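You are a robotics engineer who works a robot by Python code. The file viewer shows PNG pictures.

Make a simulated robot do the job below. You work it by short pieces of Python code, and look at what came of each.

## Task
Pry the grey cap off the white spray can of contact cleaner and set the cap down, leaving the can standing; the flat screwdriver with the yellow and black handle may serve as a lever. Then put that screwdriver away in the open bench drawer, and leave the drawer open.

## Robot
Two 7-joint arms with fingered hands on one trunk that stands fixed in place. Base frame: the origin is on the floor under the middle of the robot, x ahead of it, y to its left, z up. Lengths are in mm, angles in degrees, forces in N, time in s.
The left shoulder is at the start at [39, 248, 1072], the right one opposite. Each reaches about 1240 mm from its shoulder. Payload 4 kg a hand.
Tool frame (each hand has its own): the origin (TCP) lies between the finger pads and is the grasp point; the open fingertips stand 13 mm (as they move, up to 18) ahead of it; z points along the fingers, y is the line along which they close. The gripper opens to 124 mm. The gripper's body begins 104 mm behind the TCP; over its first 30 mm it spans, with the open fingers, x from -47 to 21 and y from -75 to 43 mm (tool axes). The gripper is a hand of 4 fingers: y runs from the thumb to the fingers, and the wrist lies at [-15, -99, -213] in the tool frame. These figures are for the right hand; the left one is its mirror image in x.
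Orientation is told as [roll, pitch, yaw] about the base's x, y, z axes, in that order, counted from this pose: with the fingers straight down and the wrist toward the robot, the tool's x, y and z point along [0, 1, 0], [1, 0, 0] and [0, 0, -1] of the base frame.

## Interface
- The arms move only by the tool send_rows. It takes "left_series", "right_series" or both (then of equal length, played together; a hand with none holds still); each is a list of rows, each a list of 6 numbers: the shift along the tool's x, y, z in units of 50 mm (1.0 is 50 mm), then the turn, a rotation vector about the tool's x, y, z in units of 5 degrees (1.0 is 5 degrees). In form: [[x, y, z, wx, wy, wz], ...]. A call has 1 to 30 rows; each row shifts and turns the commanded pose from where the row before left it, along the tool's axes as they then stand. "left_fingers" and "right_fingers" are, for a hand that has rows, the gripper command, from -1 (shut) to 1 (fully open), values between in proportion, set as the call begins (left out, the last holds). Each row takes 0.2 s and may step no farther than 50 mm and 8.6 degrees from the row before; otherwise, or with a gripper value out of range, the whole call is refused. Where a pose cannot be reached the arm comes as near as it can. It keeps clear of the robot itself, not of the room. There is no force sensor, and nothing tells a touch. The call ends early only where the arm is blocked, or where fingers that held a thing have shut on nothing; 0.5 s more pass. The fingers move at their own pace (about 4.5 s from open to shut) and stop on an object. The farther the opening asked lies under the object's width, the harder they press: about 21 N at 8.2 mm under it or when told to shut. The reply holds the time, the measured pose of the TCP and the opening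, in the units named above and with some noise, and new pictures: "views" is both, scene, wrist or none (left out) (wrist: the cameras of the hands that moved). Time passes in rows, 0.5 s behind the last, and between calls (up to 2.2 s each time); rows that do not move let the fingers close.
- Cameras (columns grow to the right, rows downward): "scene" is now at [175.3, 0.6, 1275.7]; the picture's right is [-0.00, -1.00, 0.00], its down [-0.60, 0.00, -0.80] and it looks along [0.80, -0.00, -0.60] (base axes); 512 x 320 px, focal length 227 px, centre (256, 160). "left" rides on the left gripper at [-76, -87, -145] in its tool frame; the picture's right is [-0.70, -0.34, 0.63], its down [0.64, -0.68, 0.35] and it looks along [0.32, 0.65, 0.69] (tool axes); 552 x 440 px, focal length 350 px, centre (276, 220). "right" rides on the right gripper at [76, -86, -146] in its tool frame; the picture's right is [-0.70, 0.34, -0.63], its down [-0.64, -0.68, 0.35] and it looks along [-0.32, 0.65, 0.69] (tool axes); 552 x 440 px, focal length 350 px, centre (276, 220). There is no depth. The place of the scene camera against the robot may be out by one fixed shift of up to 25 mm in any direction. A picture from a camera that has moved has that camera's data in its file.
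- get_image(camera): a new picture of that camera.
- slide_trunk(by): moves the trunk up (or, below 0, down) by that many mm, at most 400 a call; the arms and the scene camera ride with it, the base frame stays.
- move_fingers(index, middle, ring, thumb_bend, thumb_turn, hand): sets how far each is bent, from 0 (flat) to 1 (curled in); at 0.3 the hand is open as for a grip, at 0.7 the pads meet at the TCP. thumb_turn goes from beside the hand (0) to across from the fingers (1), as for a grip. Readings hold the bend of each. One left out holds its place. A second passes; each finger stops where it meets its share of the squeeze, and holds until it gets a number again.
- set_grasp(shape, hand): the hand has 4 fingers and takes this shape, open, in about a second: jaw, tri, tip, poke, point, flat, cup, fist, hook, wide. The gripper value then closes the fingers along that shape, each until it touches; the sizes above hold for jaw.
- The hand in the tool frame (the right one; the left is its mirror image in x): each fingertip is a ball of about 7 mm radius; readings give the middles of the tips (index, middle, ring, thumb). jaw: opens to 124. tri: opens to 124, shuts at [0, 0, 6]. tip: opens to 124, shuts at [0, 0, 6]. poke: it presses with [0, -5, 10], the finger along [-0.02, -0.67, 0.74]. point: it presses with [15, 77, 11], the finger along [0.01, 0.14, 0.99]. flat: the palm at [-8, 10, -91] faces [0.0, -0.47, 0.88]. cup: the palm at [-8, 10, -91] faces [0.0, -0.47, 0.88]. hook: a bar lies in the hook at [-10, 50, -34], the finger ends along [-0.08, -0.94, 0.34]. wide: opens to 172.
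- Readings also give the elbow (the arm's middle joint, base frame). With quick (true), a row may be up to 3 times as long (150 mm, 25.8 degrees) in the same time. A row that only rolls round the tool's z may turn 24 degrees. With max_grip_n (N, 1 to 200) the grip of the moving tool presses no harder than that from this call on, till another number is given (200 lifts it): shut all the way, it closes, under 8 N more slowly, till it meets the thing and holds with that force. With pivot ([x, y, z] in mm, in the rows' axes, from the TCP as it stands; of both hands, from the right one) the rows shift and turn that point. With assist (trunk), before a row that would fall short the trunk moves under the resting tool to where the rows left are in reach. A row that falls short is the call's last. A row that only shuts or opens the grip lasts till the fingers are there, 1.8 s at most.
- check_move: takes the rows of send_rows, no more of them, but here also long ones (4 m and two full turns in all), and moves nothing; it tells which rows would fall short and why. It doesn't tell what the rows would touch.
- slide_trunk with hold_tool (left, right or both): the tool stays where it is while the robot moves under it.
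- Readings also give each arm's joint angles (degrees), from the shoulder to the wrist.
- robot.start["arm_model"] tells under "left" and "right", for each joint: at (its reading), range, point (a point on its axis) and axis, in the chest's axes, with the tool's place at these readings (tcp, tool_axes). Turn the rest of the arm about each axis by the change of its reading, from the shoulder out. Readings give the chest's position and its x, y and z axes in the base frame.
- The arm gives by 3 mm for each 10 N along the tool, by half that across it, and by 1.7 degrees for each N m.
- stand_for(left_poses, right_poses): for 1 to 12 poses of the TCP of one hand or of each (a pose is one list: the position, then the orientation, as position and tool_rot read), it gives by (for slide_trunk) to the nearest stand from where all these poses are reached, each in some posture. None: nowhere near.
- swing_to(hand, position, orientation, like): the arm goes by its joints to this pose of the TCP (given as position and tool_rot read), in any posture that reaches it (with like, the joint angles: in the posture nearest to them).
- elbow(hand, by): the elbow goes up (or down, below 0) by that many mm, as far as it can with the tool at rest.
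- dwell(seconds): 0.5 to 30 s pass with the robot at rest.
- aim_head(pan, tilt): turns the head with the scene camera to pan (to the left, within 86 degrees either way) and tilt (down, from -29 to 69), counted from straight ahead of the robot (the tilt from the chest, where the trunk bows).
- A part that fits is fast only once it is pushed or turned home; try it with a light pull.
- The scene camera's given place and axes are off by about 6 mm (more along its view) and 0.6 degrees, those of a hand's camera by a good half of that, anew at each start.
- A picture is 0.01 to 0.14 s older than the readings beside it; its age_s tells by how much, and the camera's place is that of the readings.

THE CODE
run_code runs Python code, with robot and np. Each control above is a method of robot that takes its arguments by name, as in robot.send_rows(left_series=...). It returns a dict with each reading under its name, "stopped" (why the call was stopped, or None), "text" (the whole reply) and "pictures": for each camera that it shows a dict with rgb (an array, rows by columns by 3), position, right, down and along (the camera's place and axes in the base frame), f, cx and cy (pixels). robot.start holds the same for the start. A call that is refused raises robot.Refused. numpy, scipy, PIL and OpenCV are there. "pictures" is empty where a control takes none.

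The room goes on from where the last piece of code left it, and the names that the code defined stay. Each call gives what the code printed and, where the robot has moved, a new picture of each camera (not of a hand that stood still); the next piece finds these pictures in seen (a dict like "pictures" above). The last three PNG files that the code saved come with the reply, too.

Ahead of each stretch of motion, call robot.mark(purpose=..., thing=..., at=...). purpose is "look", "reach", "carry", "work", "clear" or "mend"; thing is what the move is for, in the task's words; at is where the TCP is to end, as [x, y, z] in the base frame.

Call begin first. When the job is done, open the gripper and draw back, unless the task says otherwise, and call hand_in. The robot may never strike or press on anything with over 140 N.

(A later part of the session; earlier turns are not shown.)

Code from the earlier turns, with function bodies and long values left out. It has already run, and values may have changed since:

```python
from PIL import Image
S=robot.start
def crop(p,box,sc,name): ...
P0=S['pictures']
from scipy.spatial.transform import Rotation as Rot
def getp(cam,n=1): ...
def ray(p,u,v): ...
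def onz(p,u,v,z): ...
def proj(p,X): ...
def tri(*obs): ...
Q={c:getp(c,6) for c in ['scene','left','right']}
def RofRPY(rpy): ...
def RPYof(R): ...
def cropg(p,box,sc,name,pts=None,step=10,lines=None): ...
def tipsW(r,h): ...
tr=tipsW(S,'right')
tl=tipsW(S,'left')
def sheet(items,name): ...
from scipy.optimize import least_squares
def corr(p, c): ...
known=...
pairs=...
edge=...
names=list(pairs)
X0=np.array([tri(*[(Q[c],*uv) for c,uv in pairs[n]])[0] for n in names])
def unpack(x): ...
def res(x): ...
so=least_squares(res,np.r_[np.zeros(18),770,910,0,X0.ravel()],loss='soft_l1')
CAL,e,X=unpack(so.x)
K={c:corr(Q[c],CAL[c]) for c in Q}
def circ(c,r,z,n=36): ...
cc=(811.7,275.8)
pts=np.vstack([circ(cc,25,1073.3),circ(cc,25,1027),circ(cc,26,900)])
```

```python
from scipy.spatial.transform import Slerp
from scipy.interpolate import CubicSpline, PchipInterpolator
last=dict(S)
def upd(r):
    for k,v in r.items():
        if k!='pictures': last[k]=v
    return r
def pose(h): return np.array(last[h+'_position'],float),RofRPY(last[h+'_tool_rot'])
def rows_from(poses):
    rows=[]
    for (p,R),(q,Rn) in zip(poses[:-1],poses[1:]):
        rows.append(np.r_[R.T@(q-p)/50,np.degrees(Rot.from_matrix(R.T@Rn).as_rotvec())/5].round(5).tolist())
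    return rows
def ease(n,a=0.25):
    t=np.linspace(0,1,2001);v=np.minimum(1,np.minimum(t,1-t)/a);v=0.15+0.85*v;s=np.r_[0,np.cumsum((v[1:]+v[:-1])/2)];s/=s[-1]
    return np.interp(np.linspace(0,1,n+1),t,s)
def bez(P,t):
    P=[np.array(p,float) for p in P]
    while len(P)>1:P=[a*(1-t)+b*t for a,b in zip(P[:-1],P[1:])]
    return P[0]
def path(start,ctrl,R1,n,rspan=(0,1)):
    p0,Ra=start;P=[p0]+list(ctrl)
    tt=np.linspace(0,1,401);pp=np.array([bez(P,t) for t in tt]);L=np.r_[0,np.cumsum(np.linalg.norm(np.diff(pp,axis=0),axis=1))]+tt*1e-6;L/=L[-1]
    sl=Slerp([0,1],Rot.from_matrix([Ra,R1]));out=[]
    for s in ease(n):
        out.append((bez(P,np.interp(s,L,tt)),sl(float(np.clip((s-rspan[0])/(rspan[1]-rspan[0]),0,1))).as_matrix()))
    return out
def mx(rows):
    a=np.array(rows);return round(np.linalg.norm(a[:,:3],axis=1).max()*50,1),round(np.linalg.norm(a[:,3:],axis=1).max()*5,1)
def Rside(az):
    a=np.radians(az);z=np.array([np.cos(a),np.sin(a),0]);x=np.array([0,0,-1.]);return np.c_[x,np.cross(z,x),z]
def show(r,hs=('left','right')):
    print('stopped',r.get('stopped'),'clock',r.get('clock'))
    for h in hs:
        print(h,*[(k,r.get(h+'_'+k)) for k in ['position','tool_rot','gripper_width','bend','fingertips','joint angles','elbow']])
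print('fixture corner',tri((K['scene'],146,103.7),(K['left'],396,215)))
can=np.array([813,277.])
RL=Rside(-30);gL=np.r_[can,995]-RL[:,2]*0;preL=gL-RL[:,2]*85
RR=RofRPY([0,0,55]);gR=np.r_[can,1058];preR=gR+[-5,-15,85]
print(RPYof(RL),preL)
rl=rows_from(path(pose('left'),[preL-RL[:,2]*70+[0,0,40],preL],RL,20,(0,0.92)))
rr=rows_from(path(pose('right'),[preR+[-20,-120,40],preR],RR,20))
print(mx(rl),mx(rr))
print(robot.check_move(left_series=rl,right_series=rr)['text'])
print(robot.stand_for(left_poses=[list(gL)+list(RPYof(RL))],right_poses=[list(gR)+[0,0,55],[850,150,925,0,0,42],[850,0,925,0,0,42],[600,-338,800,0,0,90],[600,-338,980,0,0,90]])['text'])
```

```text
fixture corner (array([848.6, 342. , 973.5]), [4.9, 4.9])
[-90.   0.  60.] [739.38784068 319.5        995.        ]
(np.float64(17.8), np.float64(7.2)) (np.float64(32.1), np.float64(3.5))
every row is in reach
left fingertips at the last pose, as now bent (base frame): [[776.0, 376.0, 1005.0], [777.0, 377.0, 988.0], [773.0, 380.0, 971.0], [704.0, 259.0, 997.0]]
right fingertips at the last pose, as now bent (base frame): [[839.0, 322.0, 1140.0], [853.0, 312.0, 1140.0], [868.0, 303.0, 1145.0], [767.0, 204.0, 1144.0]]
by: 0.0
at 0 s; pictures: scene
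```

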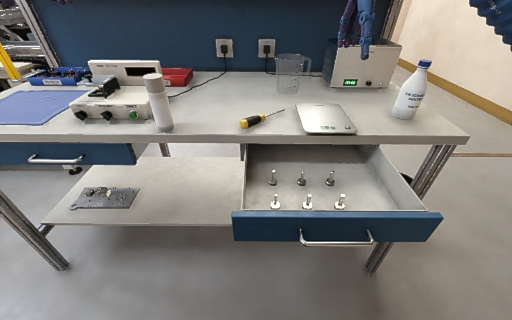

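```python
print('fixture corner',tri((K['scene'],146,103.7),(K['left'],384,209)))
for c,uv in [('left',(155,0)),('left',(55,142)),('right',(458,0)),('right',(552,160))]:
    o,d=ray(K[c],*uv);print(c,[(o+d*(x-o[0])/d[0]).round(0) for x in (900,1100,1300)])
AM=S['arm_model']
def fk(h,q,r=None):
    r=r or last;m=AM[h];T=np.eye(4);pts=[]
    for i in range(7):
        a=np.array(m['axis'][i]);p=np.array(m['point'][i]);pts.append((T@np.r_[p,1])[:3])
        Rm=Rot.from_rotvec(a/np.linalg.norm(a)*np.radians(q[i]-m['at'][i])).as_matrix();M=np.eye(4);M[:3,:3]=Rm;M[:3,3]=p-Rm@p;T=T@M
    pts.append((T@np.r_[m['tcp'],1])[:3]);C=np.array(r['chest axes']).T
    return np.array(pts)@C.T+r['chest position'],C@T[:3,:3]@np.array(m['tool_axes']).T
def track(h,poses):
    q=np.array(last[h+'_joint angles'],float);lo,hi=np.array(AM[h]['range']).T
    for p,R in poses:
        q0=np.clip(q,lo+.1,hi-.1)
        def f(q):
            P,Rr=fk(h,q);return np.r_[P[-1]-p,5*np.degrees(Rot.from_matrix(R.T@Rr).as_rotvec()),0.05*(q-q0)]
        q=least_squares(f,q0,bounds=(lo,hi)).x
    return q.round(0),fk(h,q)[0].round(0)
print(track('left',path(pose('left'),[preL-RL[:,2]*70+[0,0,40],preL],RL,20,(0,0.92))))
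print(track('right',path(pose('right'),[preR+[-20,-120,40],preR],RR,20)))
```

```text
fixture corner (array([872.1, 351.8, 964.5]), [2.8, 2.8])
left [array([ 900.,  355., 1327.]), array([1100.,  381., 1284.]), array([1300.,  408., 1242.])]
left [array([ 900.,  502., 1327.]), array([1100.,  624., 1284.]), array([1300.,  746., 1241.])]
right [array([ 900., -218., 1282.]), array([1100., -262., 1259.]), array([1300., -306., 1236.])]
right [array([ 900., -354., 1279.]), array([1100., -501., 1254.]), array([1300., -648., 1228.])]
(array([ 24.,  24.,  -0., 131.,  -1., -58., 113.]), array([[  40.,  163., 1072.],
       [  40.,  249., 1072.],
       [  79.,  311.,  934.],
       [ 204.,  458.,  623.],
       [ 321.,  428.,  725.],
       [ 505.,  340.,  980.],
       [ 560.,  347.,  980.],
       [ 739.,  320.,  995.]]))
(array([ 102.,   -2.,  -59.,   65., -107.,   83., -171.]), array([[  40., -162., 1072.],
       [  40., -248., 1072.],
       [ 196., -241., 1082.],
       [ 556., -196., 1125.],
       [ 646.,  -86., 1195.],
       [ 763.,  172., 1356.],
       [ 782.,  199., 1312.],
       [ 808.,  262., 1143.]]))
at 0 s; pictures: none, as the robot has not moved
```

```python
robot.mark(purpose='reach',thing='white spray can and its grey cap',at=gL.tolist())
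r=upd(robot.set_grasp(shape='tri',hand='right'))
rl=rows_from(path(pose('left'),[preL-RL[:,2]*70+[0,0,40],preL],RL,20,(0,0.92)))
rr=rows_from(path(pose('right'),[preR+[-20,-120,40],preR],RR,20))
r=upd(robot.send_rows(left_series=rl,right_series=rr,left_fingers=0.45,right_fingers=0.35));show(r);print(r['chest position'])
```

```text
stopped None clock 6.2
left ('position', [738.4, 319.9, 995.7]) ('tool_rot', [-89.9, 0.0, 60.0]) ('gripper_width', 89.7) ('bend', [0.41, 0.41, 0.41, 0.41, 0.99]) ('fingertips', [[-8.5, 51.8, 4.9], [8.6, 52.3, 4.7], [24.8, 53.2, 0.3], [-0.1, -53.7, 5.7]]) ('joint angles', [24.6, 32.9, -5.5, 131.9, -2.9, -59.4, 124.5]) ('elbow', [198.9, 527.1, 664.9])
right ('position', [805.2, 258.7, 1145.5]) ('tool_rot', [-0.4, -0.1, 55.1]) ('gripper_width', 84.3) ('bend', [0.43, 0.43, 0.95, 0.43, 0.99]) ('fingertips', [[8.9, 49.3, 5.1], [-8.9, 49.2, 3.6], [-22.8, -10.0, -67.3], [0.0, -49.8, 4.4]]) ('joint angles', [103.4, -0.7, -60.8, 66.7, -104.6, 82.2, -169.7]) ('elbow', [557.0, -211.4, 1135.6])
[4.9, 3.5, 1075.5]
at 6 s; pictures: scene, right, left
```

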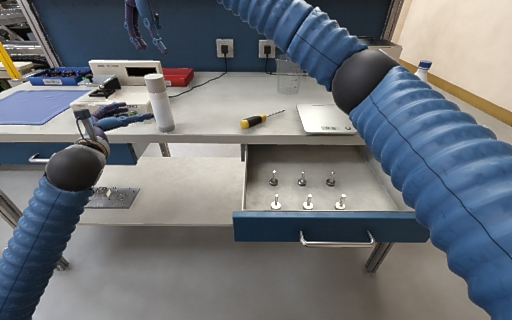

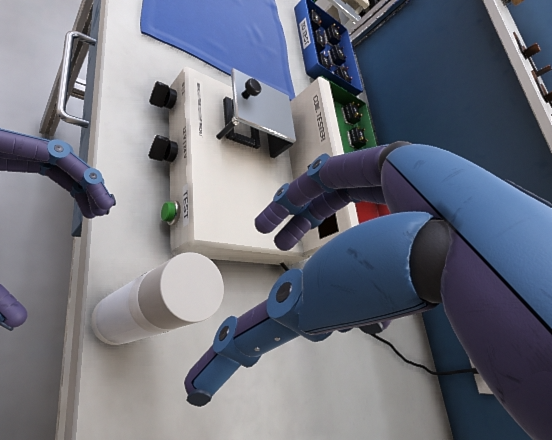

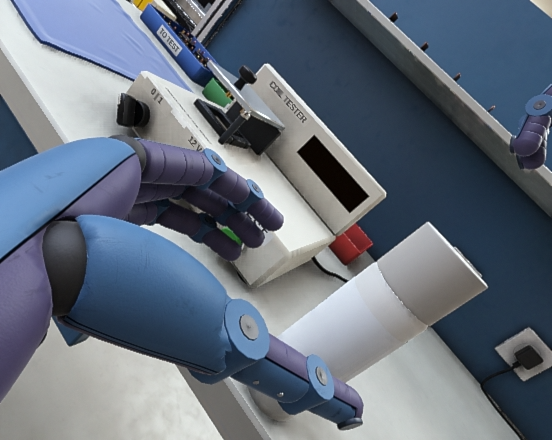

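```python
Q1={c:getp(c,4) for c in ['scene','left','right']}
K1={c:corr(Q1[c],CAL[c]) for c in Q1}
g=robot.get_image(camera='right');print(g.keys(), g.get('text'))
cc=(813,277)
pts=np.vstack([circ(cc,25,1073.3),circ(cc,25,1033.5),circ(cc,26,900)])
cropg(K1['left'],(240,190,520,440),4,'a.png',pts)
cropg(K1['right'],(0,170,260,380),5,'b.png',np.vstack([pts,tipsW(last,'left')]))
cropg(K1['left'],(350,210,500,360),7,'c.png')
```

```text
dict_keys(['stopped', 'text', 'taken', 'pictures']) taken
at 6 s; pictures: a.png, b.png, c.png
```

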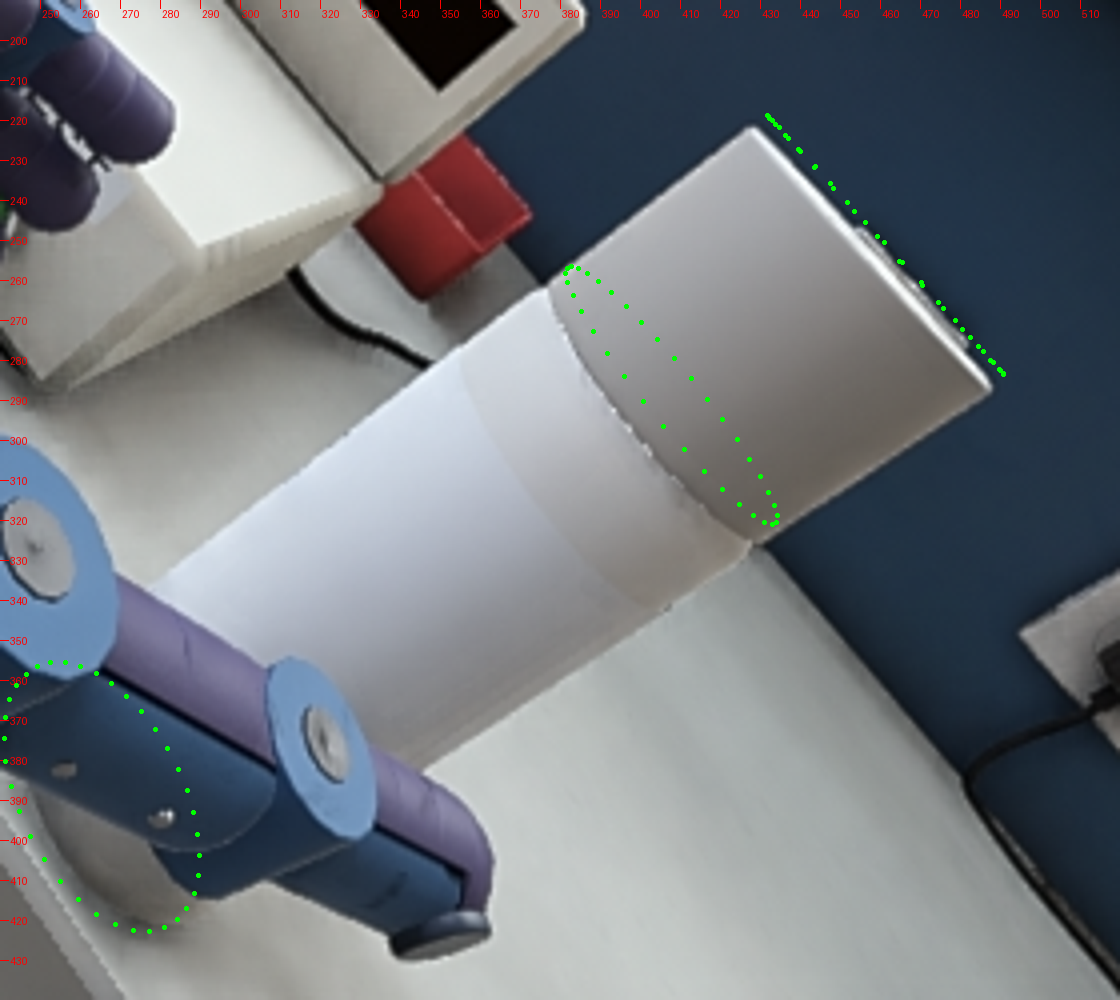

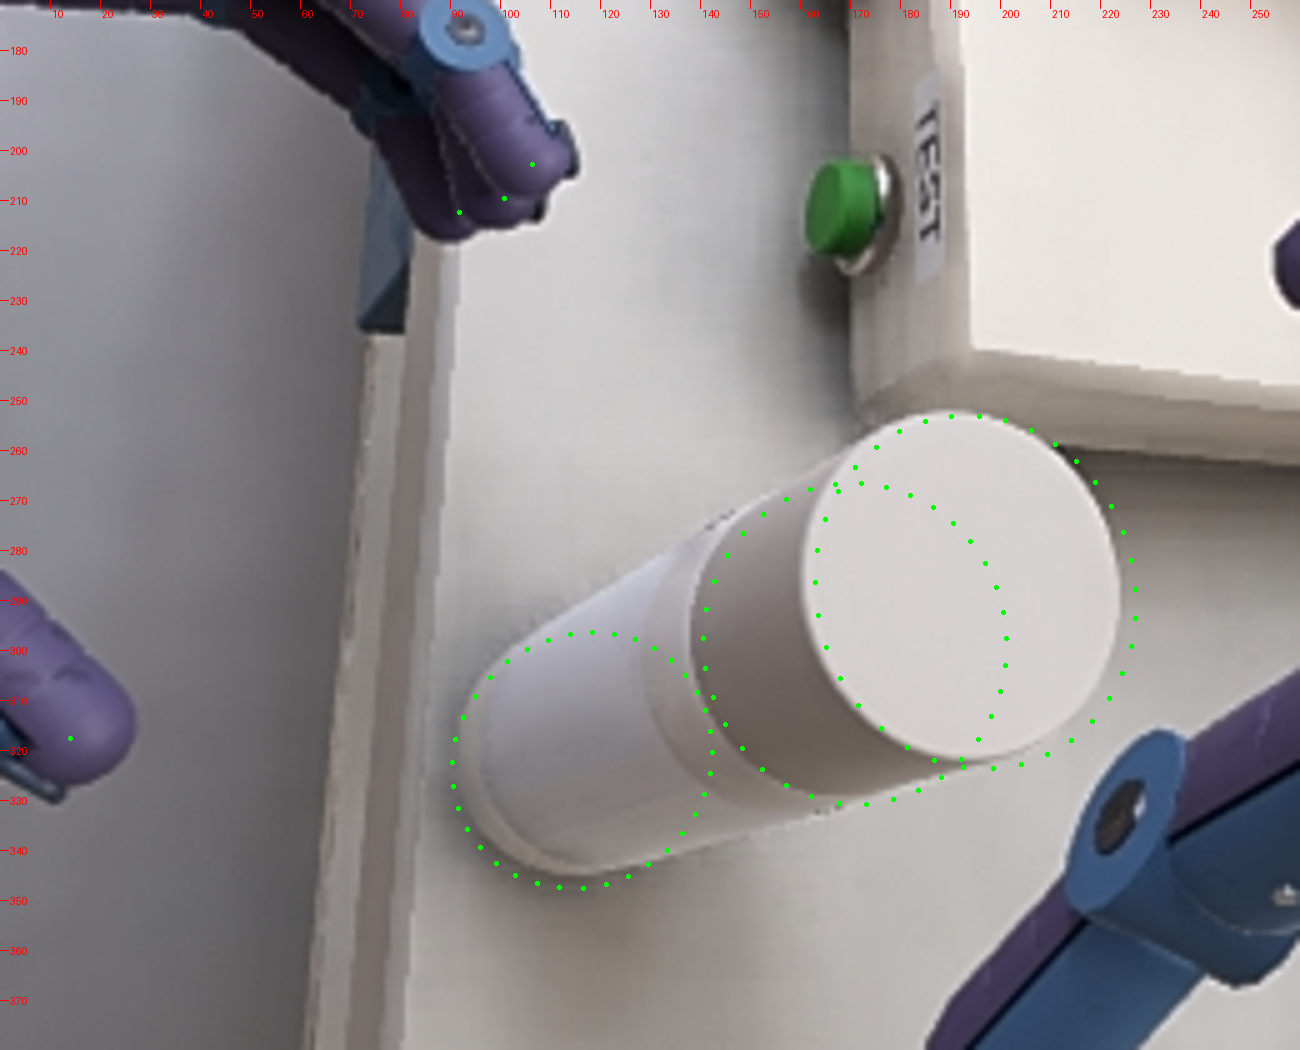

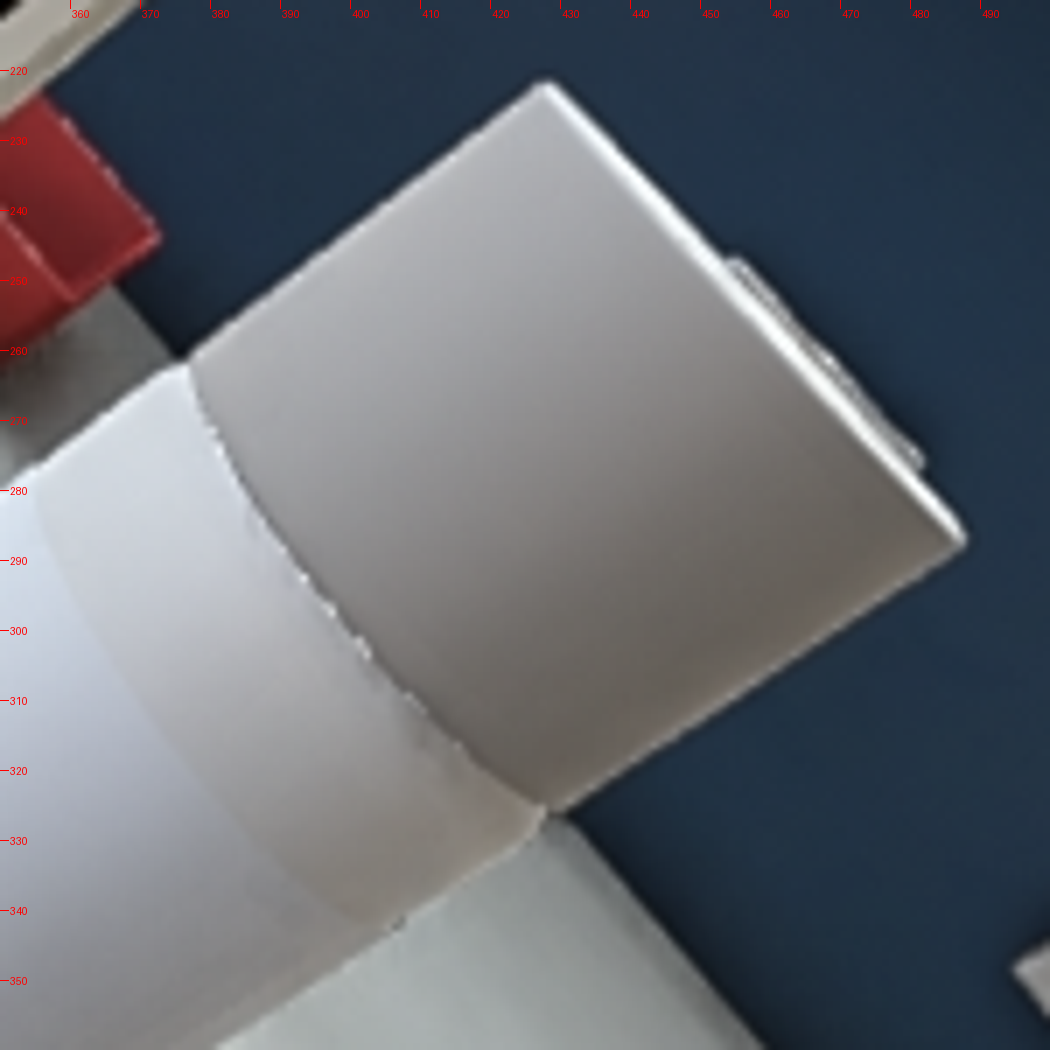

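```python
V={'scene':Q['scene'],'left':Q['left'],'right':Q['right'],'scene1':Q1['scene'],'left1':Q1['left'],'right1':Q1['right']}
tl1=tipsW(last,'left');tr1=tipsW(last,'right')
known+= [('right1',tl1[0],(527/5,170+164/5)),('right1',tl1[3],(75/5,170+724/5))]
pairs['captop']+=[('right1',(961/5,170+584/5)),('left1',(456.7,253.5))]
pairs['green']+=[('right1',(825/5,170+209/5))]
pairs['dispBR']=[('left',(314.5,133.5)),('left1',(349.8,212.7))]
pairs['dispTL']+=[('left1',(314,135.5))]
pairs['dispTR']+=[('left1',(369,196.3))]
pairs['dispBL']+=[('left1',(296.5,147))]
pairs['fix']=[('left',(384,208)),('left1',(289.5,251.5)),('right1',(194.4,239.8))]
edge+=[('right1',(91.5,225)),('right1',(80.5,378))]
names=list(pairs)
X0=np.array([tri(*[(V[c],*uv) for c,uv in pairs[n]])[0] for n in names])
def res(x):
    C,e,X=unpack(x);cam={k:corr(V[k],C[k.rstrip('0123456789')]) for k in V};r=[]
    for c,W,uv in known:r+=list((proj(cam[c],W)-uv)/0.8)
    for i,n in enumerate(names):
        for c,uv in pairs[n]:r+=list((proj(cam[c],X[i])-uv)/(0.6 if c=='scene' else 0.9))
    for c,uv in edge:
        a=proj(cam[c],[e[0]+e[2]*.2,200 if c!='right' else -200,e[1]]);b=proj(cam[c],[e[0]+e[2]*.3,300 if c!='right' else -300,e[1]])
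        t=(b-a)/np.linalg.norm(b-a);w=np.array(uv)-a;r.append((t[0]*w[1]-t[1]*w[0])/(0.5 if c=='scene' else 1.2))
    r+=list(C['scene']/[14,14,14,.45,.45,.45])+list(C['left']/[2.3,2.3,4,.27,.27,.27])+list(C['right']/[2.3,2.3,4,.27,.27,.27])+[e[2]/.1]
    return np.array(r)
so=least_squares(res,np.r_[CAL['scene'],CAL['left'],CAL['right'],785,900,0,X0.ravel()],loss='soft_l1')
CAL,e,X=unpack(so.x);print({k:v.round(2) for k,v in CAL.items()},e)
for n,x in zip(names,X):print(n,x.round(1))
print(res(so.x).round(1))
K={c:corr(Q[c],CAL[c]) for c in Q};K1={c:corr(Q1[c],CAL[c]) for c in Q1}
for h in ['left','right']:
    p0,Ra=np.array(S[h+'_position']),RofRPY(S[h+'_tool_rot']);off=Ra.T@(np.array(P0[h]['position'])-p0)
    print(h,off,Q1[h]['position']-pose(h)[1]@off)
```

```text
{'scene': array([ 1.463e+01,  1.372e+01, -6.770e+00, -2.500e-01, -1.000e-02,
       -2.800e-01]), 'left': array([ 1.97,  1.81,  1.05, -0.36,  0.13, -0.19]), 'right': array([ 2.09, -1.01, -7.53, -0.24,  0.28, -0.37])} [ 7.83447565e+02  8.97980749e+02 -3.09934142e-04]
captop [ 810.7  276.4 1070.8]
green [854.6 396.9 928.1]
dispTL [1040.4  474.1 1032.6]
dispTR [1037.6  359.9 1034.3]
dispBL [1037.   475.  1003.2]
drawBR [788.  410.3 771.1]
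redBack [1359.9  307.8  944.5]
tip [ 958.9 -125.8  905.1]
neck [886.  -45.5 911.5]
T [ 796.2 -305.5  919.1]
zero [ 798.7 -240.8  917.3]
logo [ 973.6 -251.6  916.5]
bolt3 [ 690.8 -249.9  826.4]
bolt3b [ 691.1 -250.2  784.3]
dispBR [1042.2  361.  1000.7]
fix [872.1 352.6 962. ]
[-1.3 -1.6  0.2 -0.3  0.1  0.   0.4  0.8  0.1  0.1 -0.5 -0.5 -0.4  0.1
  0.3 -0.3  0.5 -0.  -0.6  0.3  1.9 -1.5 -0.4  0.8  0.1  0.5 -0.1  1.4
  0.3  0.8  0.2 -0.4  0.4 -0.3  0.8  1.3  0.8 -0.2  0.1  0.2  0.5 -1.
 -0.5 -0.7  0.5 -0.  -0.3  0.5  0.2  0.1 -1.2  0.  -0.7  0.6  0.7  2.3
 -0.2  0.1  0.  -0.1 -0.2  0.2 -0.  -0.2  0.3  0.1 -0.1 -0.2 -0.9 -0.4
  0.1  0.3  0.   0.  -0.  -0.   0.3  0.  -0.1 -0.1 -1.1 -0.2  0.3  0.4
  0.7  0.  -0.2 -0.3  0.6  0.  -0.2 -0.3  0.4 -0.4 -0.3 -0.3 -0.3 -1.1
 -0.2 -0.3 -0.6  0.3 -0.2 -0.3  0.1  0.1 -2.  -0.2 -0.9 -0.3 -0.6  4.5
 -0.9 -0.9  1.   1.  -0.5 -0.5 -0.  -0.6  0.9  0.8  0.3 -1.3  0.5 -0.7
  0.9 -0.4 -1.9 -0.9  1.  -1.4 -0. ]
left [ -78.05859323  -86.69051593 -145.77733182] [738.27395287 318.85575311 996.28709635]
right [  72.84821231  -86.5        -144.32736387] [ 804.20567036  258.99361629 1146.13591556]
at 6 s; pictures: none, as the robot has not moved
```

```python
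can=np.array([811,276.5]);ZB=898
gL=np.r_[can,997.];gR=np.r_[can,1051.]
last['left_position']=[738.3,319.4,996.0];last['right_position']=[804.7,258.8,1145.8]
robot.mark(purpose='reach',thing='white spray can and its grey cap',at=gR.tolist())
rl=rows_from(path(pose('left'),[gL],RL,8))
rr=rows_from(path(pose('right'),[gR+[0,0,65],gR+[0,0,40],gR],RR,8))
print(mx(rl),mx(rr))
r=upd(robot.send_rows(left_series=rl,right_series=rr,left_fingers=0.3,right_fingers=0.2));show(r);print(r['chest position'])
```

```text
(np.float64(13.4), np.float64(0.0)) (np.float64(15.6), np.float64(0.1))
stopped None clock 8.4
left ('position', [810.4, 276.9, 998.7]) ('tool_rot', [-89.9, 0.0, 60.0]) ('gripper_width', 80.0) ('bend', [0.44, 0.44, 0.44, 0.45, 0.99]) ('fingertips', [[-8.3, 46.2, 4.6], [9.2, 48.4, 5.4], [25.4, 48.1, 0.6], [-0.1, -48.3, 4.6]]) ('joint angles', [33.0, 27.6, -12.2, 123.5, -7.4, -58.7, 123.9]) ('elbow', [263.7, 481.0, 669.4])
right ('position', [812.2, 277.1, 1049.3]) ('tool_rot', [0.3, 0.2, 55.1]) ('gripper_width', 74.7) ('bend', [0.46, 0.46, 0.95, 0.46, 1.0]) ('fingertips', [[8.6, 43.6, 5.3], [-8.7, 45.1, 4.1], [-24.3, -10.4, -66.9], [-0.1, -44.8, 5.3]]) ('joint angles', [99.9, 0.4, -68.0, 69.2, -104.3, 74.8, -167.6]) ('elbow', [558.4, -217.8, 1101.4])
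[5.9, 2.8, 1074.7]
at 8 s; pictures: scene, right, left
```

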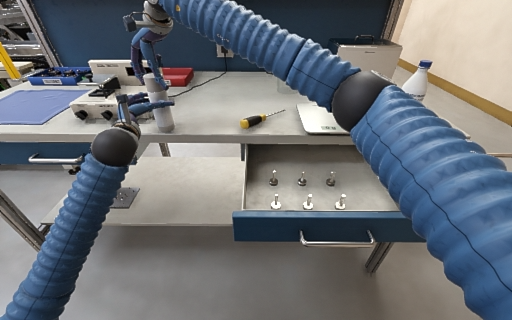

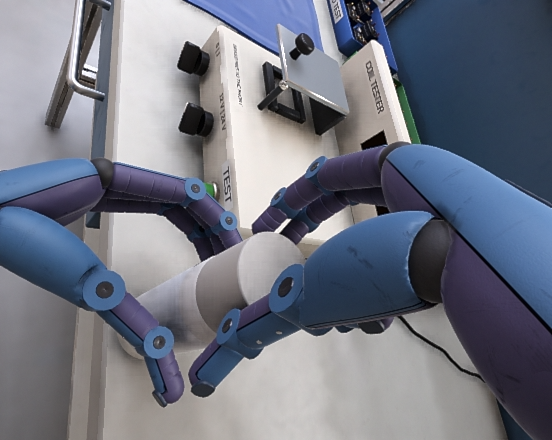

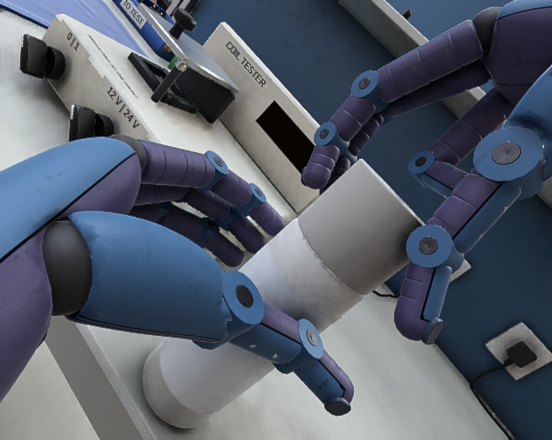

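```python
Z=[[0,0,0,0,0,0]]
robot.mark(purpose='reach',thing='white spray can',at=gL.tolist())
r=upd(robot.send_rows(left_series=Z,left_fingers=-1));show(r,['left'])
robot.mark(purpose='reach',thing='grey cap',at=gR.tolist())
r=upd(robot.send_rows(right_series=Z,right_fingers=-1));show(r)
```

```text
stopped None clock 10.1
left ('position', [810.7, 276.4, 998.3]) ('tool_rot', [-89.9, 0.0, 60.0]) ('gripper_width', 54.6) ('bend', [0.52, 0.52, 0.52, 0.53, 1.0]) ('fingertips', [[-8.2, 34.9, 5.0], [8.7, 34.8, 4.8], [25.0, 34.9, 0.4], [0.4, -30.0, 8.5]]) ('joint angles', [33.0, 27.5, -12.2, 123.4, -7.5, -58.7, 123.9]) ('elbow', [265.9, 482.1, 665.5])
stopped None clock 11.8
left ('position', [810.2, 274.2, 998.1]) ('tool_rot', [-89.9, 0.0, 60.0]) ('gripper_width', 53.7) ('bend', [0.52, 0.52, 0.53, 0.53, 1.0]) ('fingertips', [[-8.2, 34.9, 5.0], [9.4, 35.1, 5.1], [25.9, 34.1, -0.3], [0.2, -31.2, 8.1]]) ('joint angles', [33.0, 27.5, -12.2, 123.4, -7.5, -58.7, 123.9]) ('elbow', [267.9, 481.4, 663.7])
right ('position', [812.1, 276.8, 1052.0]) ('tool_rot', [0.2, -0.1, 55.1]) ('gripper_width', 58.1) ('bend', [0.54, 0.52, 0.99, 0.49, 1.0]) ('fingertips', [[8.9, 32.5, 4.9], [-8.7, 35.1, 4.6], [-24.1, -9.1, -74.8], [-0.7, -36.2, 8.3]]) ('joint angles', [99.8, 0.5, -67.9, 69.3, -104.4, 74.6, -167.5]) ('elbow', [559.4, -220.5, 1102.4])
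at 12 s; pictures: scene, right, left
```

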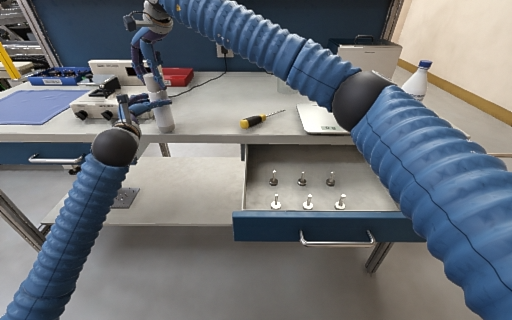

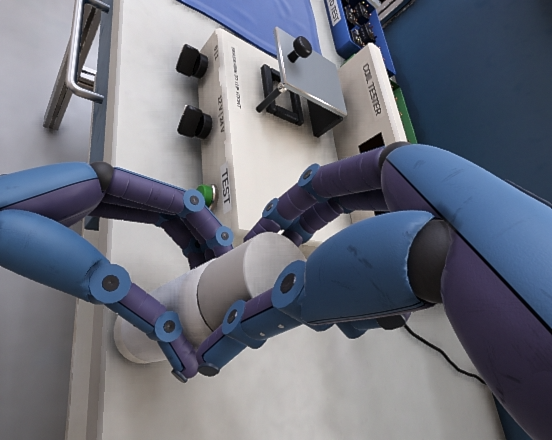

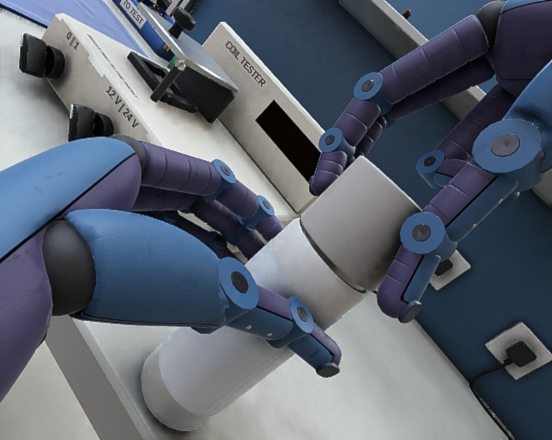

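```python
def look(n=3,cams=('scene','left','right')):
    q={c:getp(c,n) for c in cams};return {c:corr(q[c],CAL[c]) for c in q}
K2=look()
cropg(K2['left'],(250,110,470,350),5,'a.png')
cropg(K2['right'],(100,170,340,400),5,'b.png')
```

```text
at 12 s; pictures: a.png, b.png
```

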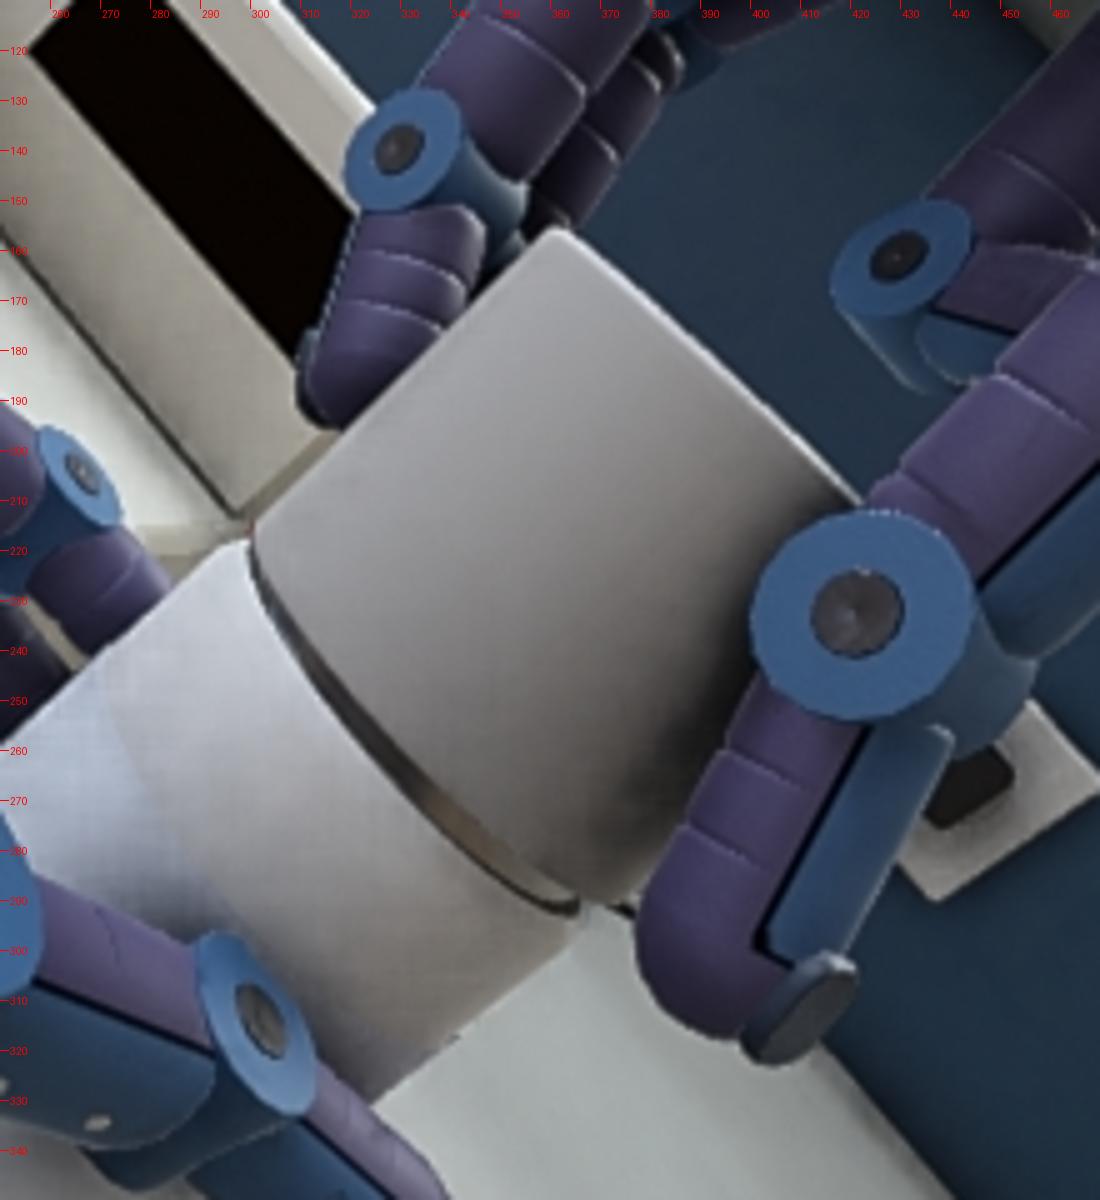

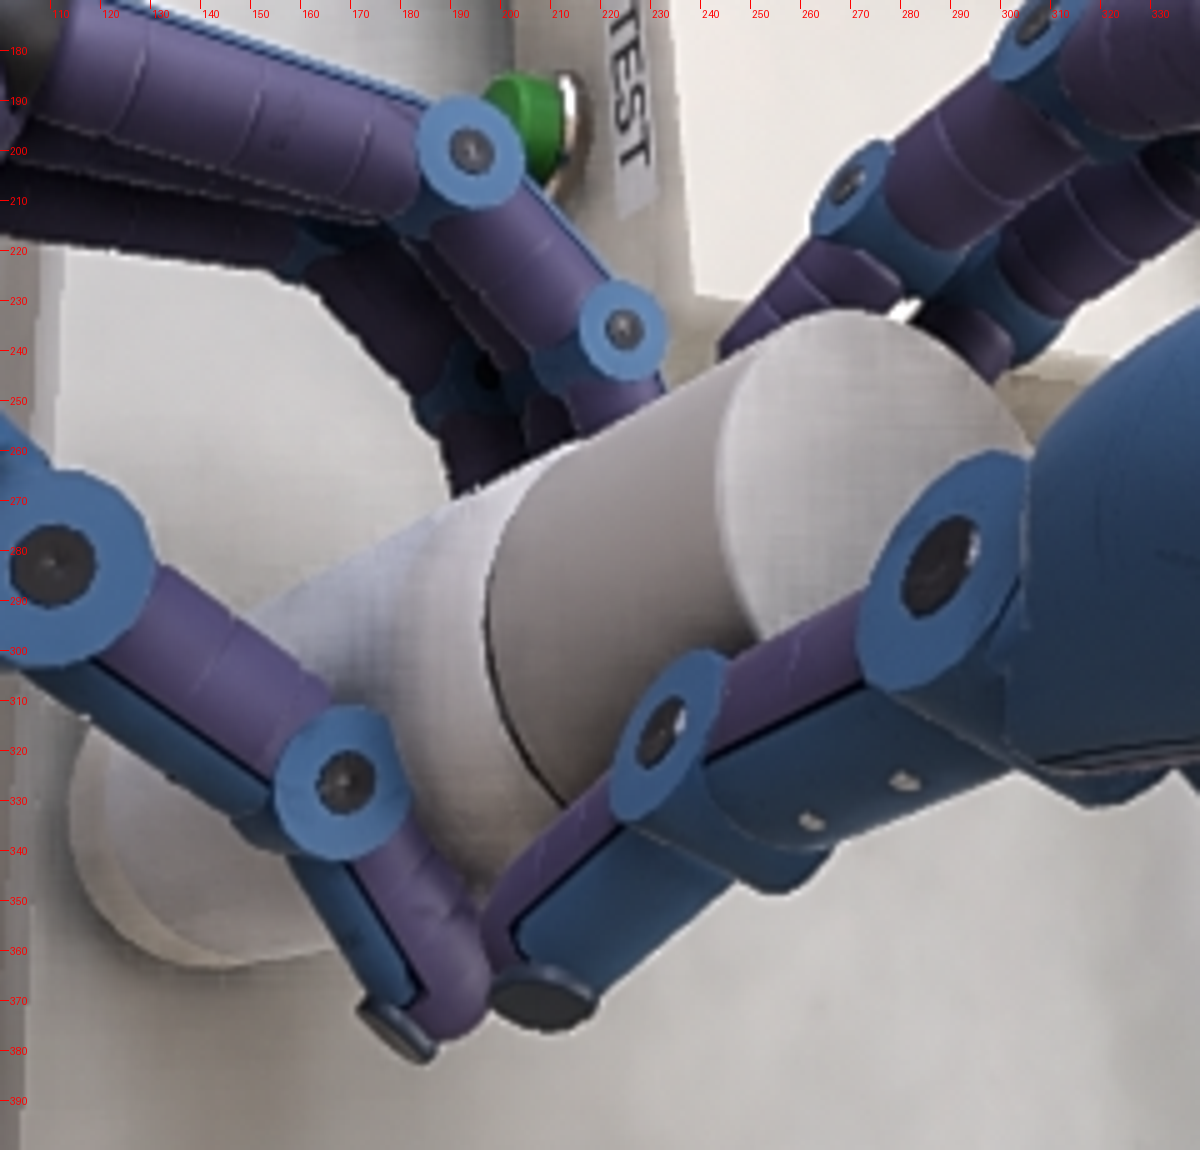

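```python
robot.mark(purpose='work',thing='grey cap',at=(gR+[0,0,10]).tolist())
rows=[[0,0,-0.02,0.25,0,0],[0,0,-0.03,0.2,0,0],[0,0,-0.04,0,0,0],[0,0,-0.04,0,0,0],[0,0,-0.04,0,0,0]]
r=upd(robot.send_rows(right_series=rows,pivot=[0,25,21]));show(r)
K3=look()
cropg(K3['left'],(130,90,490,440),3,'a.png')
```

```text
stopped None clock 13.3
left ('position', [809.9, 276.8, 997.9]) ('tool_rot', [-89.9, 0.0, 60.0]) ('gripper_width', 53.7) ('bend', [0.52, 0.52, 0.53, 0.53, 1.0]) ('fingertips', [[-8.2, 34.9, 5.0], [9.4, 35.1, 5.1], [25.9, 34.1, -0.3], [0.2, -31.2, 8.1]]) ('joint angles', [33.0, 27.5, -12.2, 123.4, -7.4, -58.7, 123.9]) ('elbow', [264.3, 478.9, 668.2])
right ('position', [812.2, 277.7, 1059.2]) ('tool_rot', [0.3, 2.3, 55.1]) ('gripper_width', 69.2) ('bend', [0.54, 0.52, 1.0, 0.49, 1.0]) ('fingertips', [[8.9, 32.5, 4.9], [-9.3, 33.9, 4.7], [-25.4, -6.1, -80.3], [-0.7, -36.2, 8.3]]) ('joint angles', [101.2, -0.9, -68.1, 66.6, -102.9, 77.0, -168.6]) ('elbow', [556.6, -205.6, 1114.5])
at 13 s; pictures: scene, right, a.png
```

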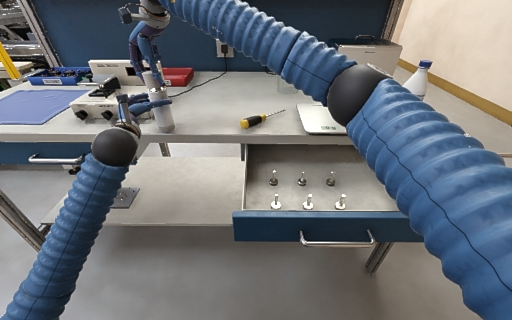

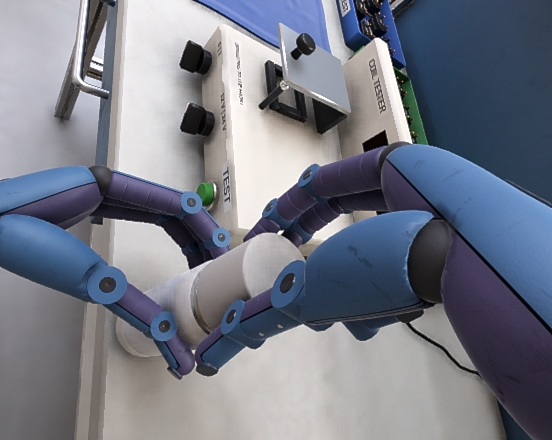

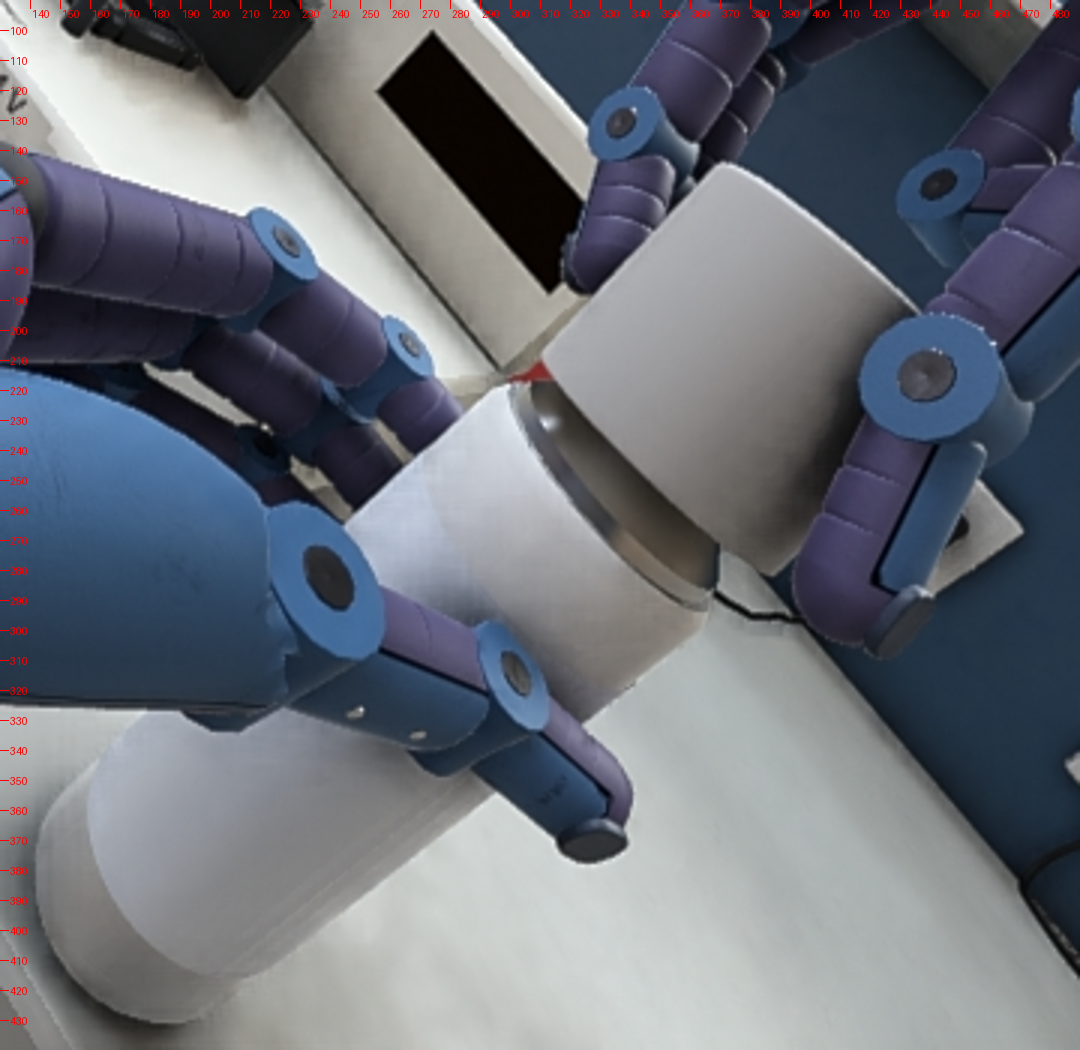

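```python
p,Ra=pose('right')
robot.mark(purpose='work',thing='grey cap',at=(p+[0,0,48]).tolist())
r=upd(robot.send_rows(right_series=rows_from(path((p,Ra),[p+[0,0,48]],Ra,6))));show(r)
K4=look()
cropg(K4['left'],(280,40,552,330),4,'a.png')
cropg(K4['right'],(160,200,340,390),6,'b.png')
```

```text
stopped None clock 15.0
left ('position', [809.8, 276.9, 997.5]) ('tool_rot', [-89.9, 0.0, 60.0]) ('gripper_width', 53.3) ('bend', [0.52, 0.52, 0.53, 0.53, 1.0]) ('fingertips', [[-8.3, 33.5, 5.3], [8.4, 34.9, 5.4], [25.8, 35.0, -0.6], [1.3, -31.2, 7.5]]) ('joint angles', [33.0, 27.5, -12.2, 123.4, -7.5, -58.7, 123.9]) ('elbow', [264.3, 478.9, 668.2])
right ('position', [813.6, 279.0, 1106.4]) ('tool_rot', [0.3, 2.5, 55.1]) ('gripper_width', 57.6) ('bend', [0.54, 0.52, 1.0, 0.49, 1.0]) ('fingertips', [[8.9, 32.5, 4.9], [-10.3, 33.3, 5.8], [-25.4, -6.1, -80.3], [0.1, -36.9, 7.9]]) ('joint angles', [107.0, -1.2, -71.4, 63.4, -96.4, 76.1, -169.4]) ('elbow', [553.3, -200.3, 1164.5])
at 15 s; pictures: scene, right, a.png, b.png
```

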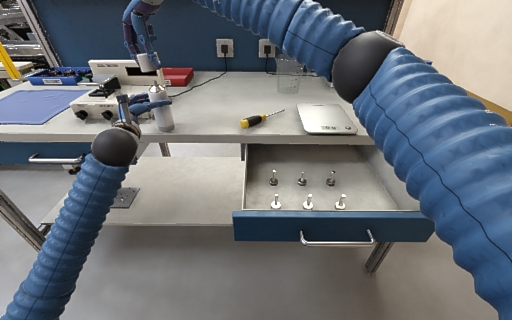

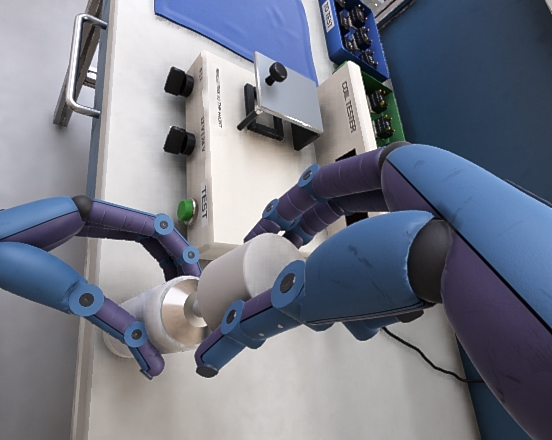

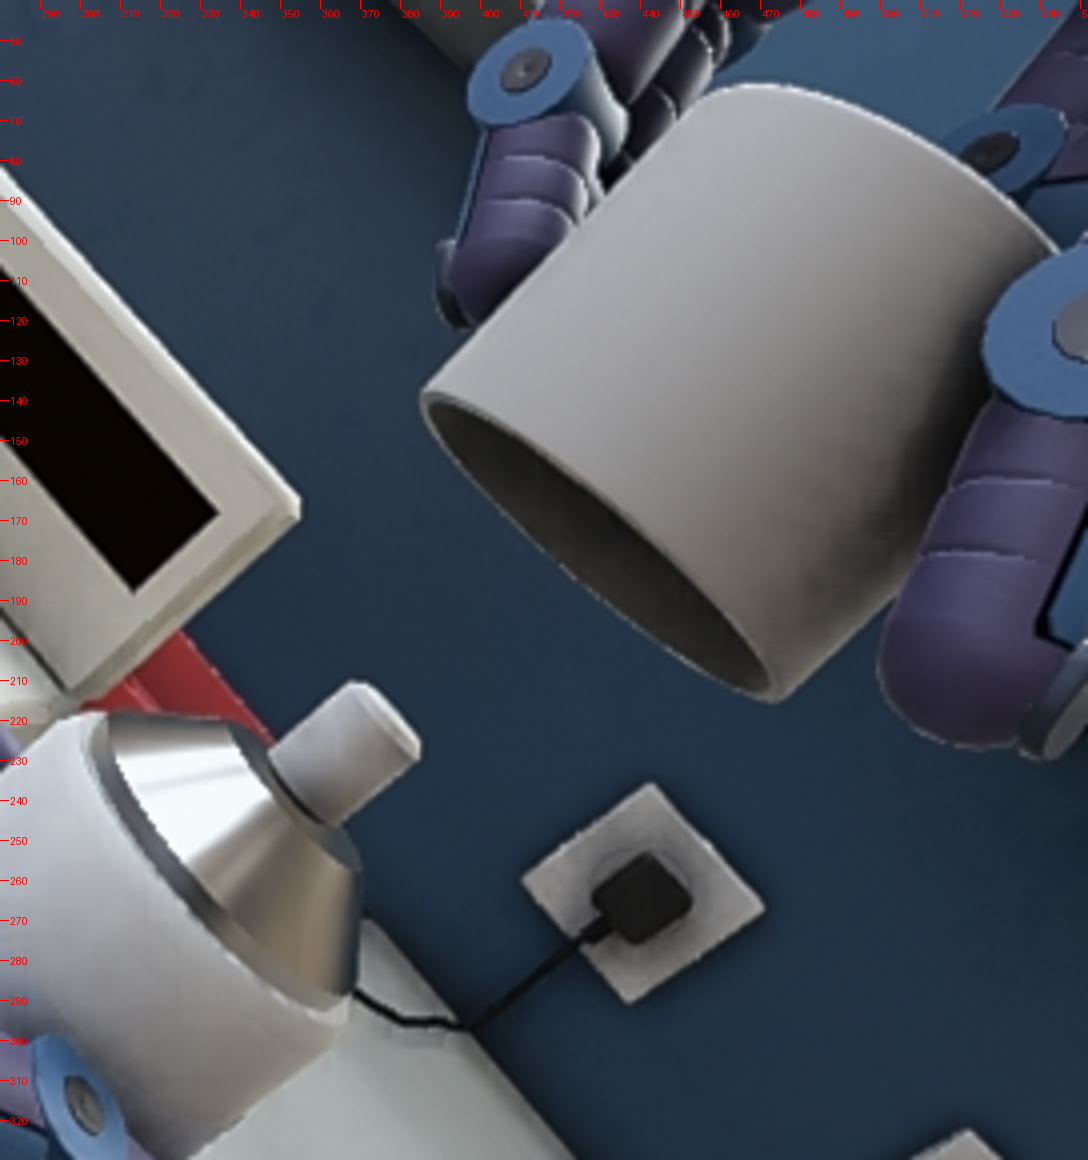

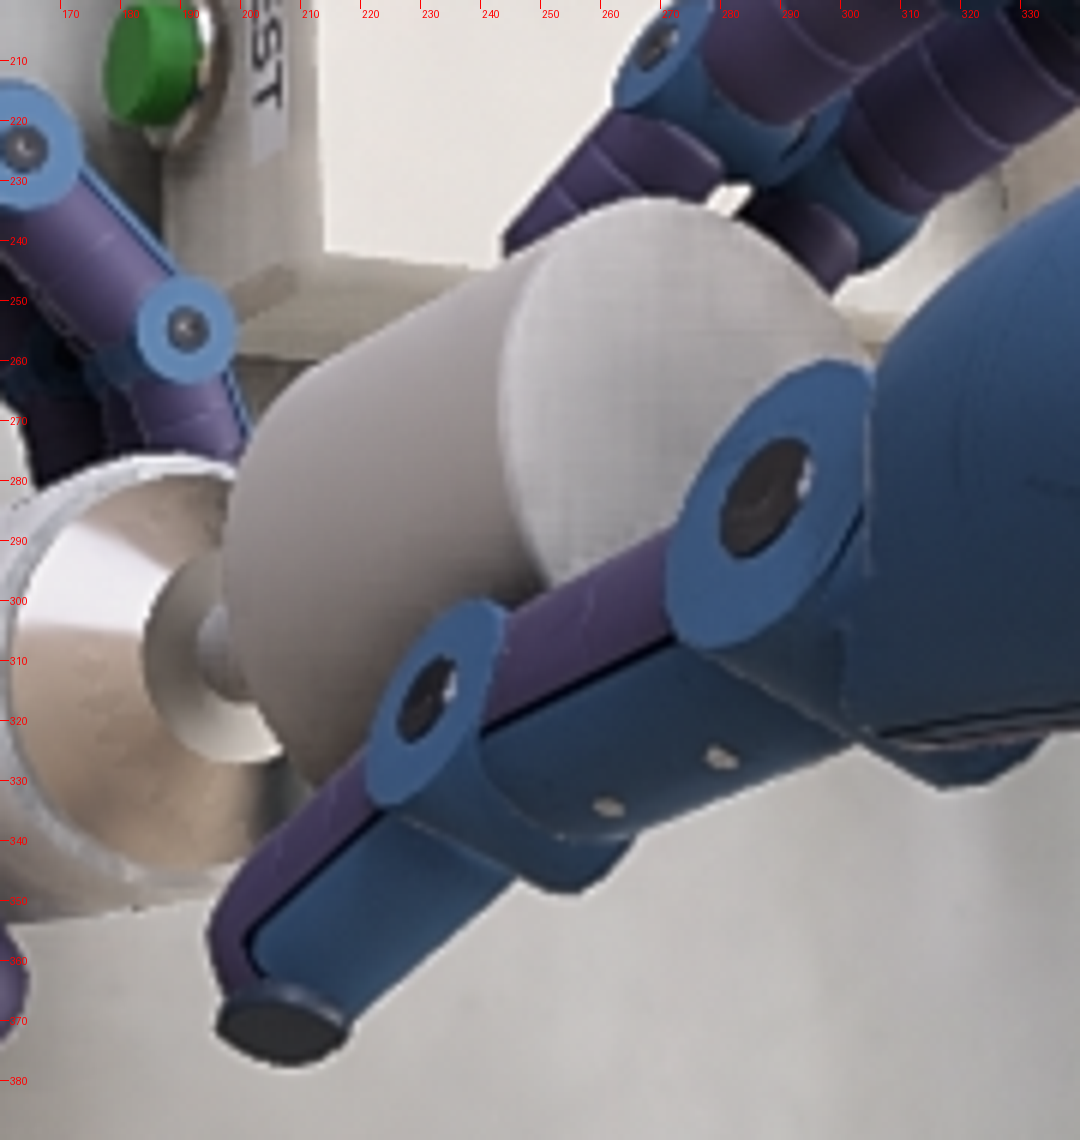

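```python
def ring3(c,n,r,m=240):
    n=np.array(n,float);n/=np.linalg.norm(n);a=np.cross(n,[1,0,0.]);a/=np.linalg.norm(a);b=np.cross(n,a)
    t=np.linspace(0,2*np.pi,m,endpoint=False);return np.array(c)+r*(np.outer(np.cos(t),a)+np.outer(np.sin(t),b))
def dcurve(P,uv):
    A=P;B=np.roll(P,-1,0);d=B-A;t=np.clip(((uv-A)*d).sum(1)/(d*d).sum(1),0,1);return np.linalg.norm(A+d*t[:,None]-uv,axis=1).min()
Lb=np.array([(420,402),(440,450),(500,517),(600,598),(700,670),(770,703),(740,620),(680,556),(600,487),(520,428),(450,394)])/4+[280,40]
Lt=np.array([(750,84),(850,104),(950,150),(1040,225)])/4+[280,40]
Rb=np.array([(300,378),(250,440),(223,550),(245,670),(310,780)])/6+[160,200]
Rt=np.array([(660,196),(760,228),(850,320),(499,400),(520,520),(525,275),(590,212)])/6+[160,200]
def f(x):
    n=np.array([x[3],x[4],1]);n/=np.linalg.norm(n);b=ring3(x[:3],n,x[5]);t=ring3(x[:3]+n*x[6],n,x[7])
    return [dcurve(proj(K4['left'],b),u) for u in Lb]+[dcurve(proj(K4['left'],t),u) for u in Lt]+[.5*dcurve(proj(K4['right'],b),u) for u in Rb]+[.5*dcurve(proj(K4['right'],t),u) for u in Rt]
s=least_squares(f,[811,276,1087,.05,.08,25,40,24.5],x_scale=[1,1,1,.02,.02,1,1,1]);print(s.x.round(3),np.round(s.fun,1))
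p,Ra=pose('right');n=np.r_[s.x[3:5],1];n/=np.linalg.norm(n)
capT=Ra.T@(s.x[:3]-p);nT=Ra.T@n;print(capT,nT)
# screwdriver
tipS=np.array([958.9,-125.8,905.1]);neck=np.array([886,-45.5,911.5]);u=(neck-tipS)/np.linalg.norm(neck-tipS);print(u,np.degrees(np.arctan2(u[1],u[0])))
pts=np.array([neck+u*t for t in range(-100,121,20)])
cropg(K4['scene'],(225,95,305,140),14,'a.png',pts)
# can upright check
cropg(K4['left'],(120,190,400,440),4,'b.png',np.vstack([circ(can,25.5,1029),circ(can,25.5,915),circ(can,23,898)]))
```

```text
[8.158200e+02 2.772090e+02 1.084394e+03 1.160000e-01 1.200000e-01
 2.573500e+01 4.024900e+01 2.677600e+01] [1.  0.4 0.5 0.7 0.2 0.4 0.7 0.2 0.  0.5 0.  1.5 0.6 0.8 0.5 1.4 1.1 0.5
 0.4 1.1 0.5 0.6 0.1 0.1 0.5 0.6 0.5]
[-2.96008961  0.76151294 21.97809098] [-0.02095775  0.11891362 -0.9926834 ]
[-0.67100053  0.73911306  0.05890814] 132.23459867074325
at 15 s; pictures: a.png, b.png
```

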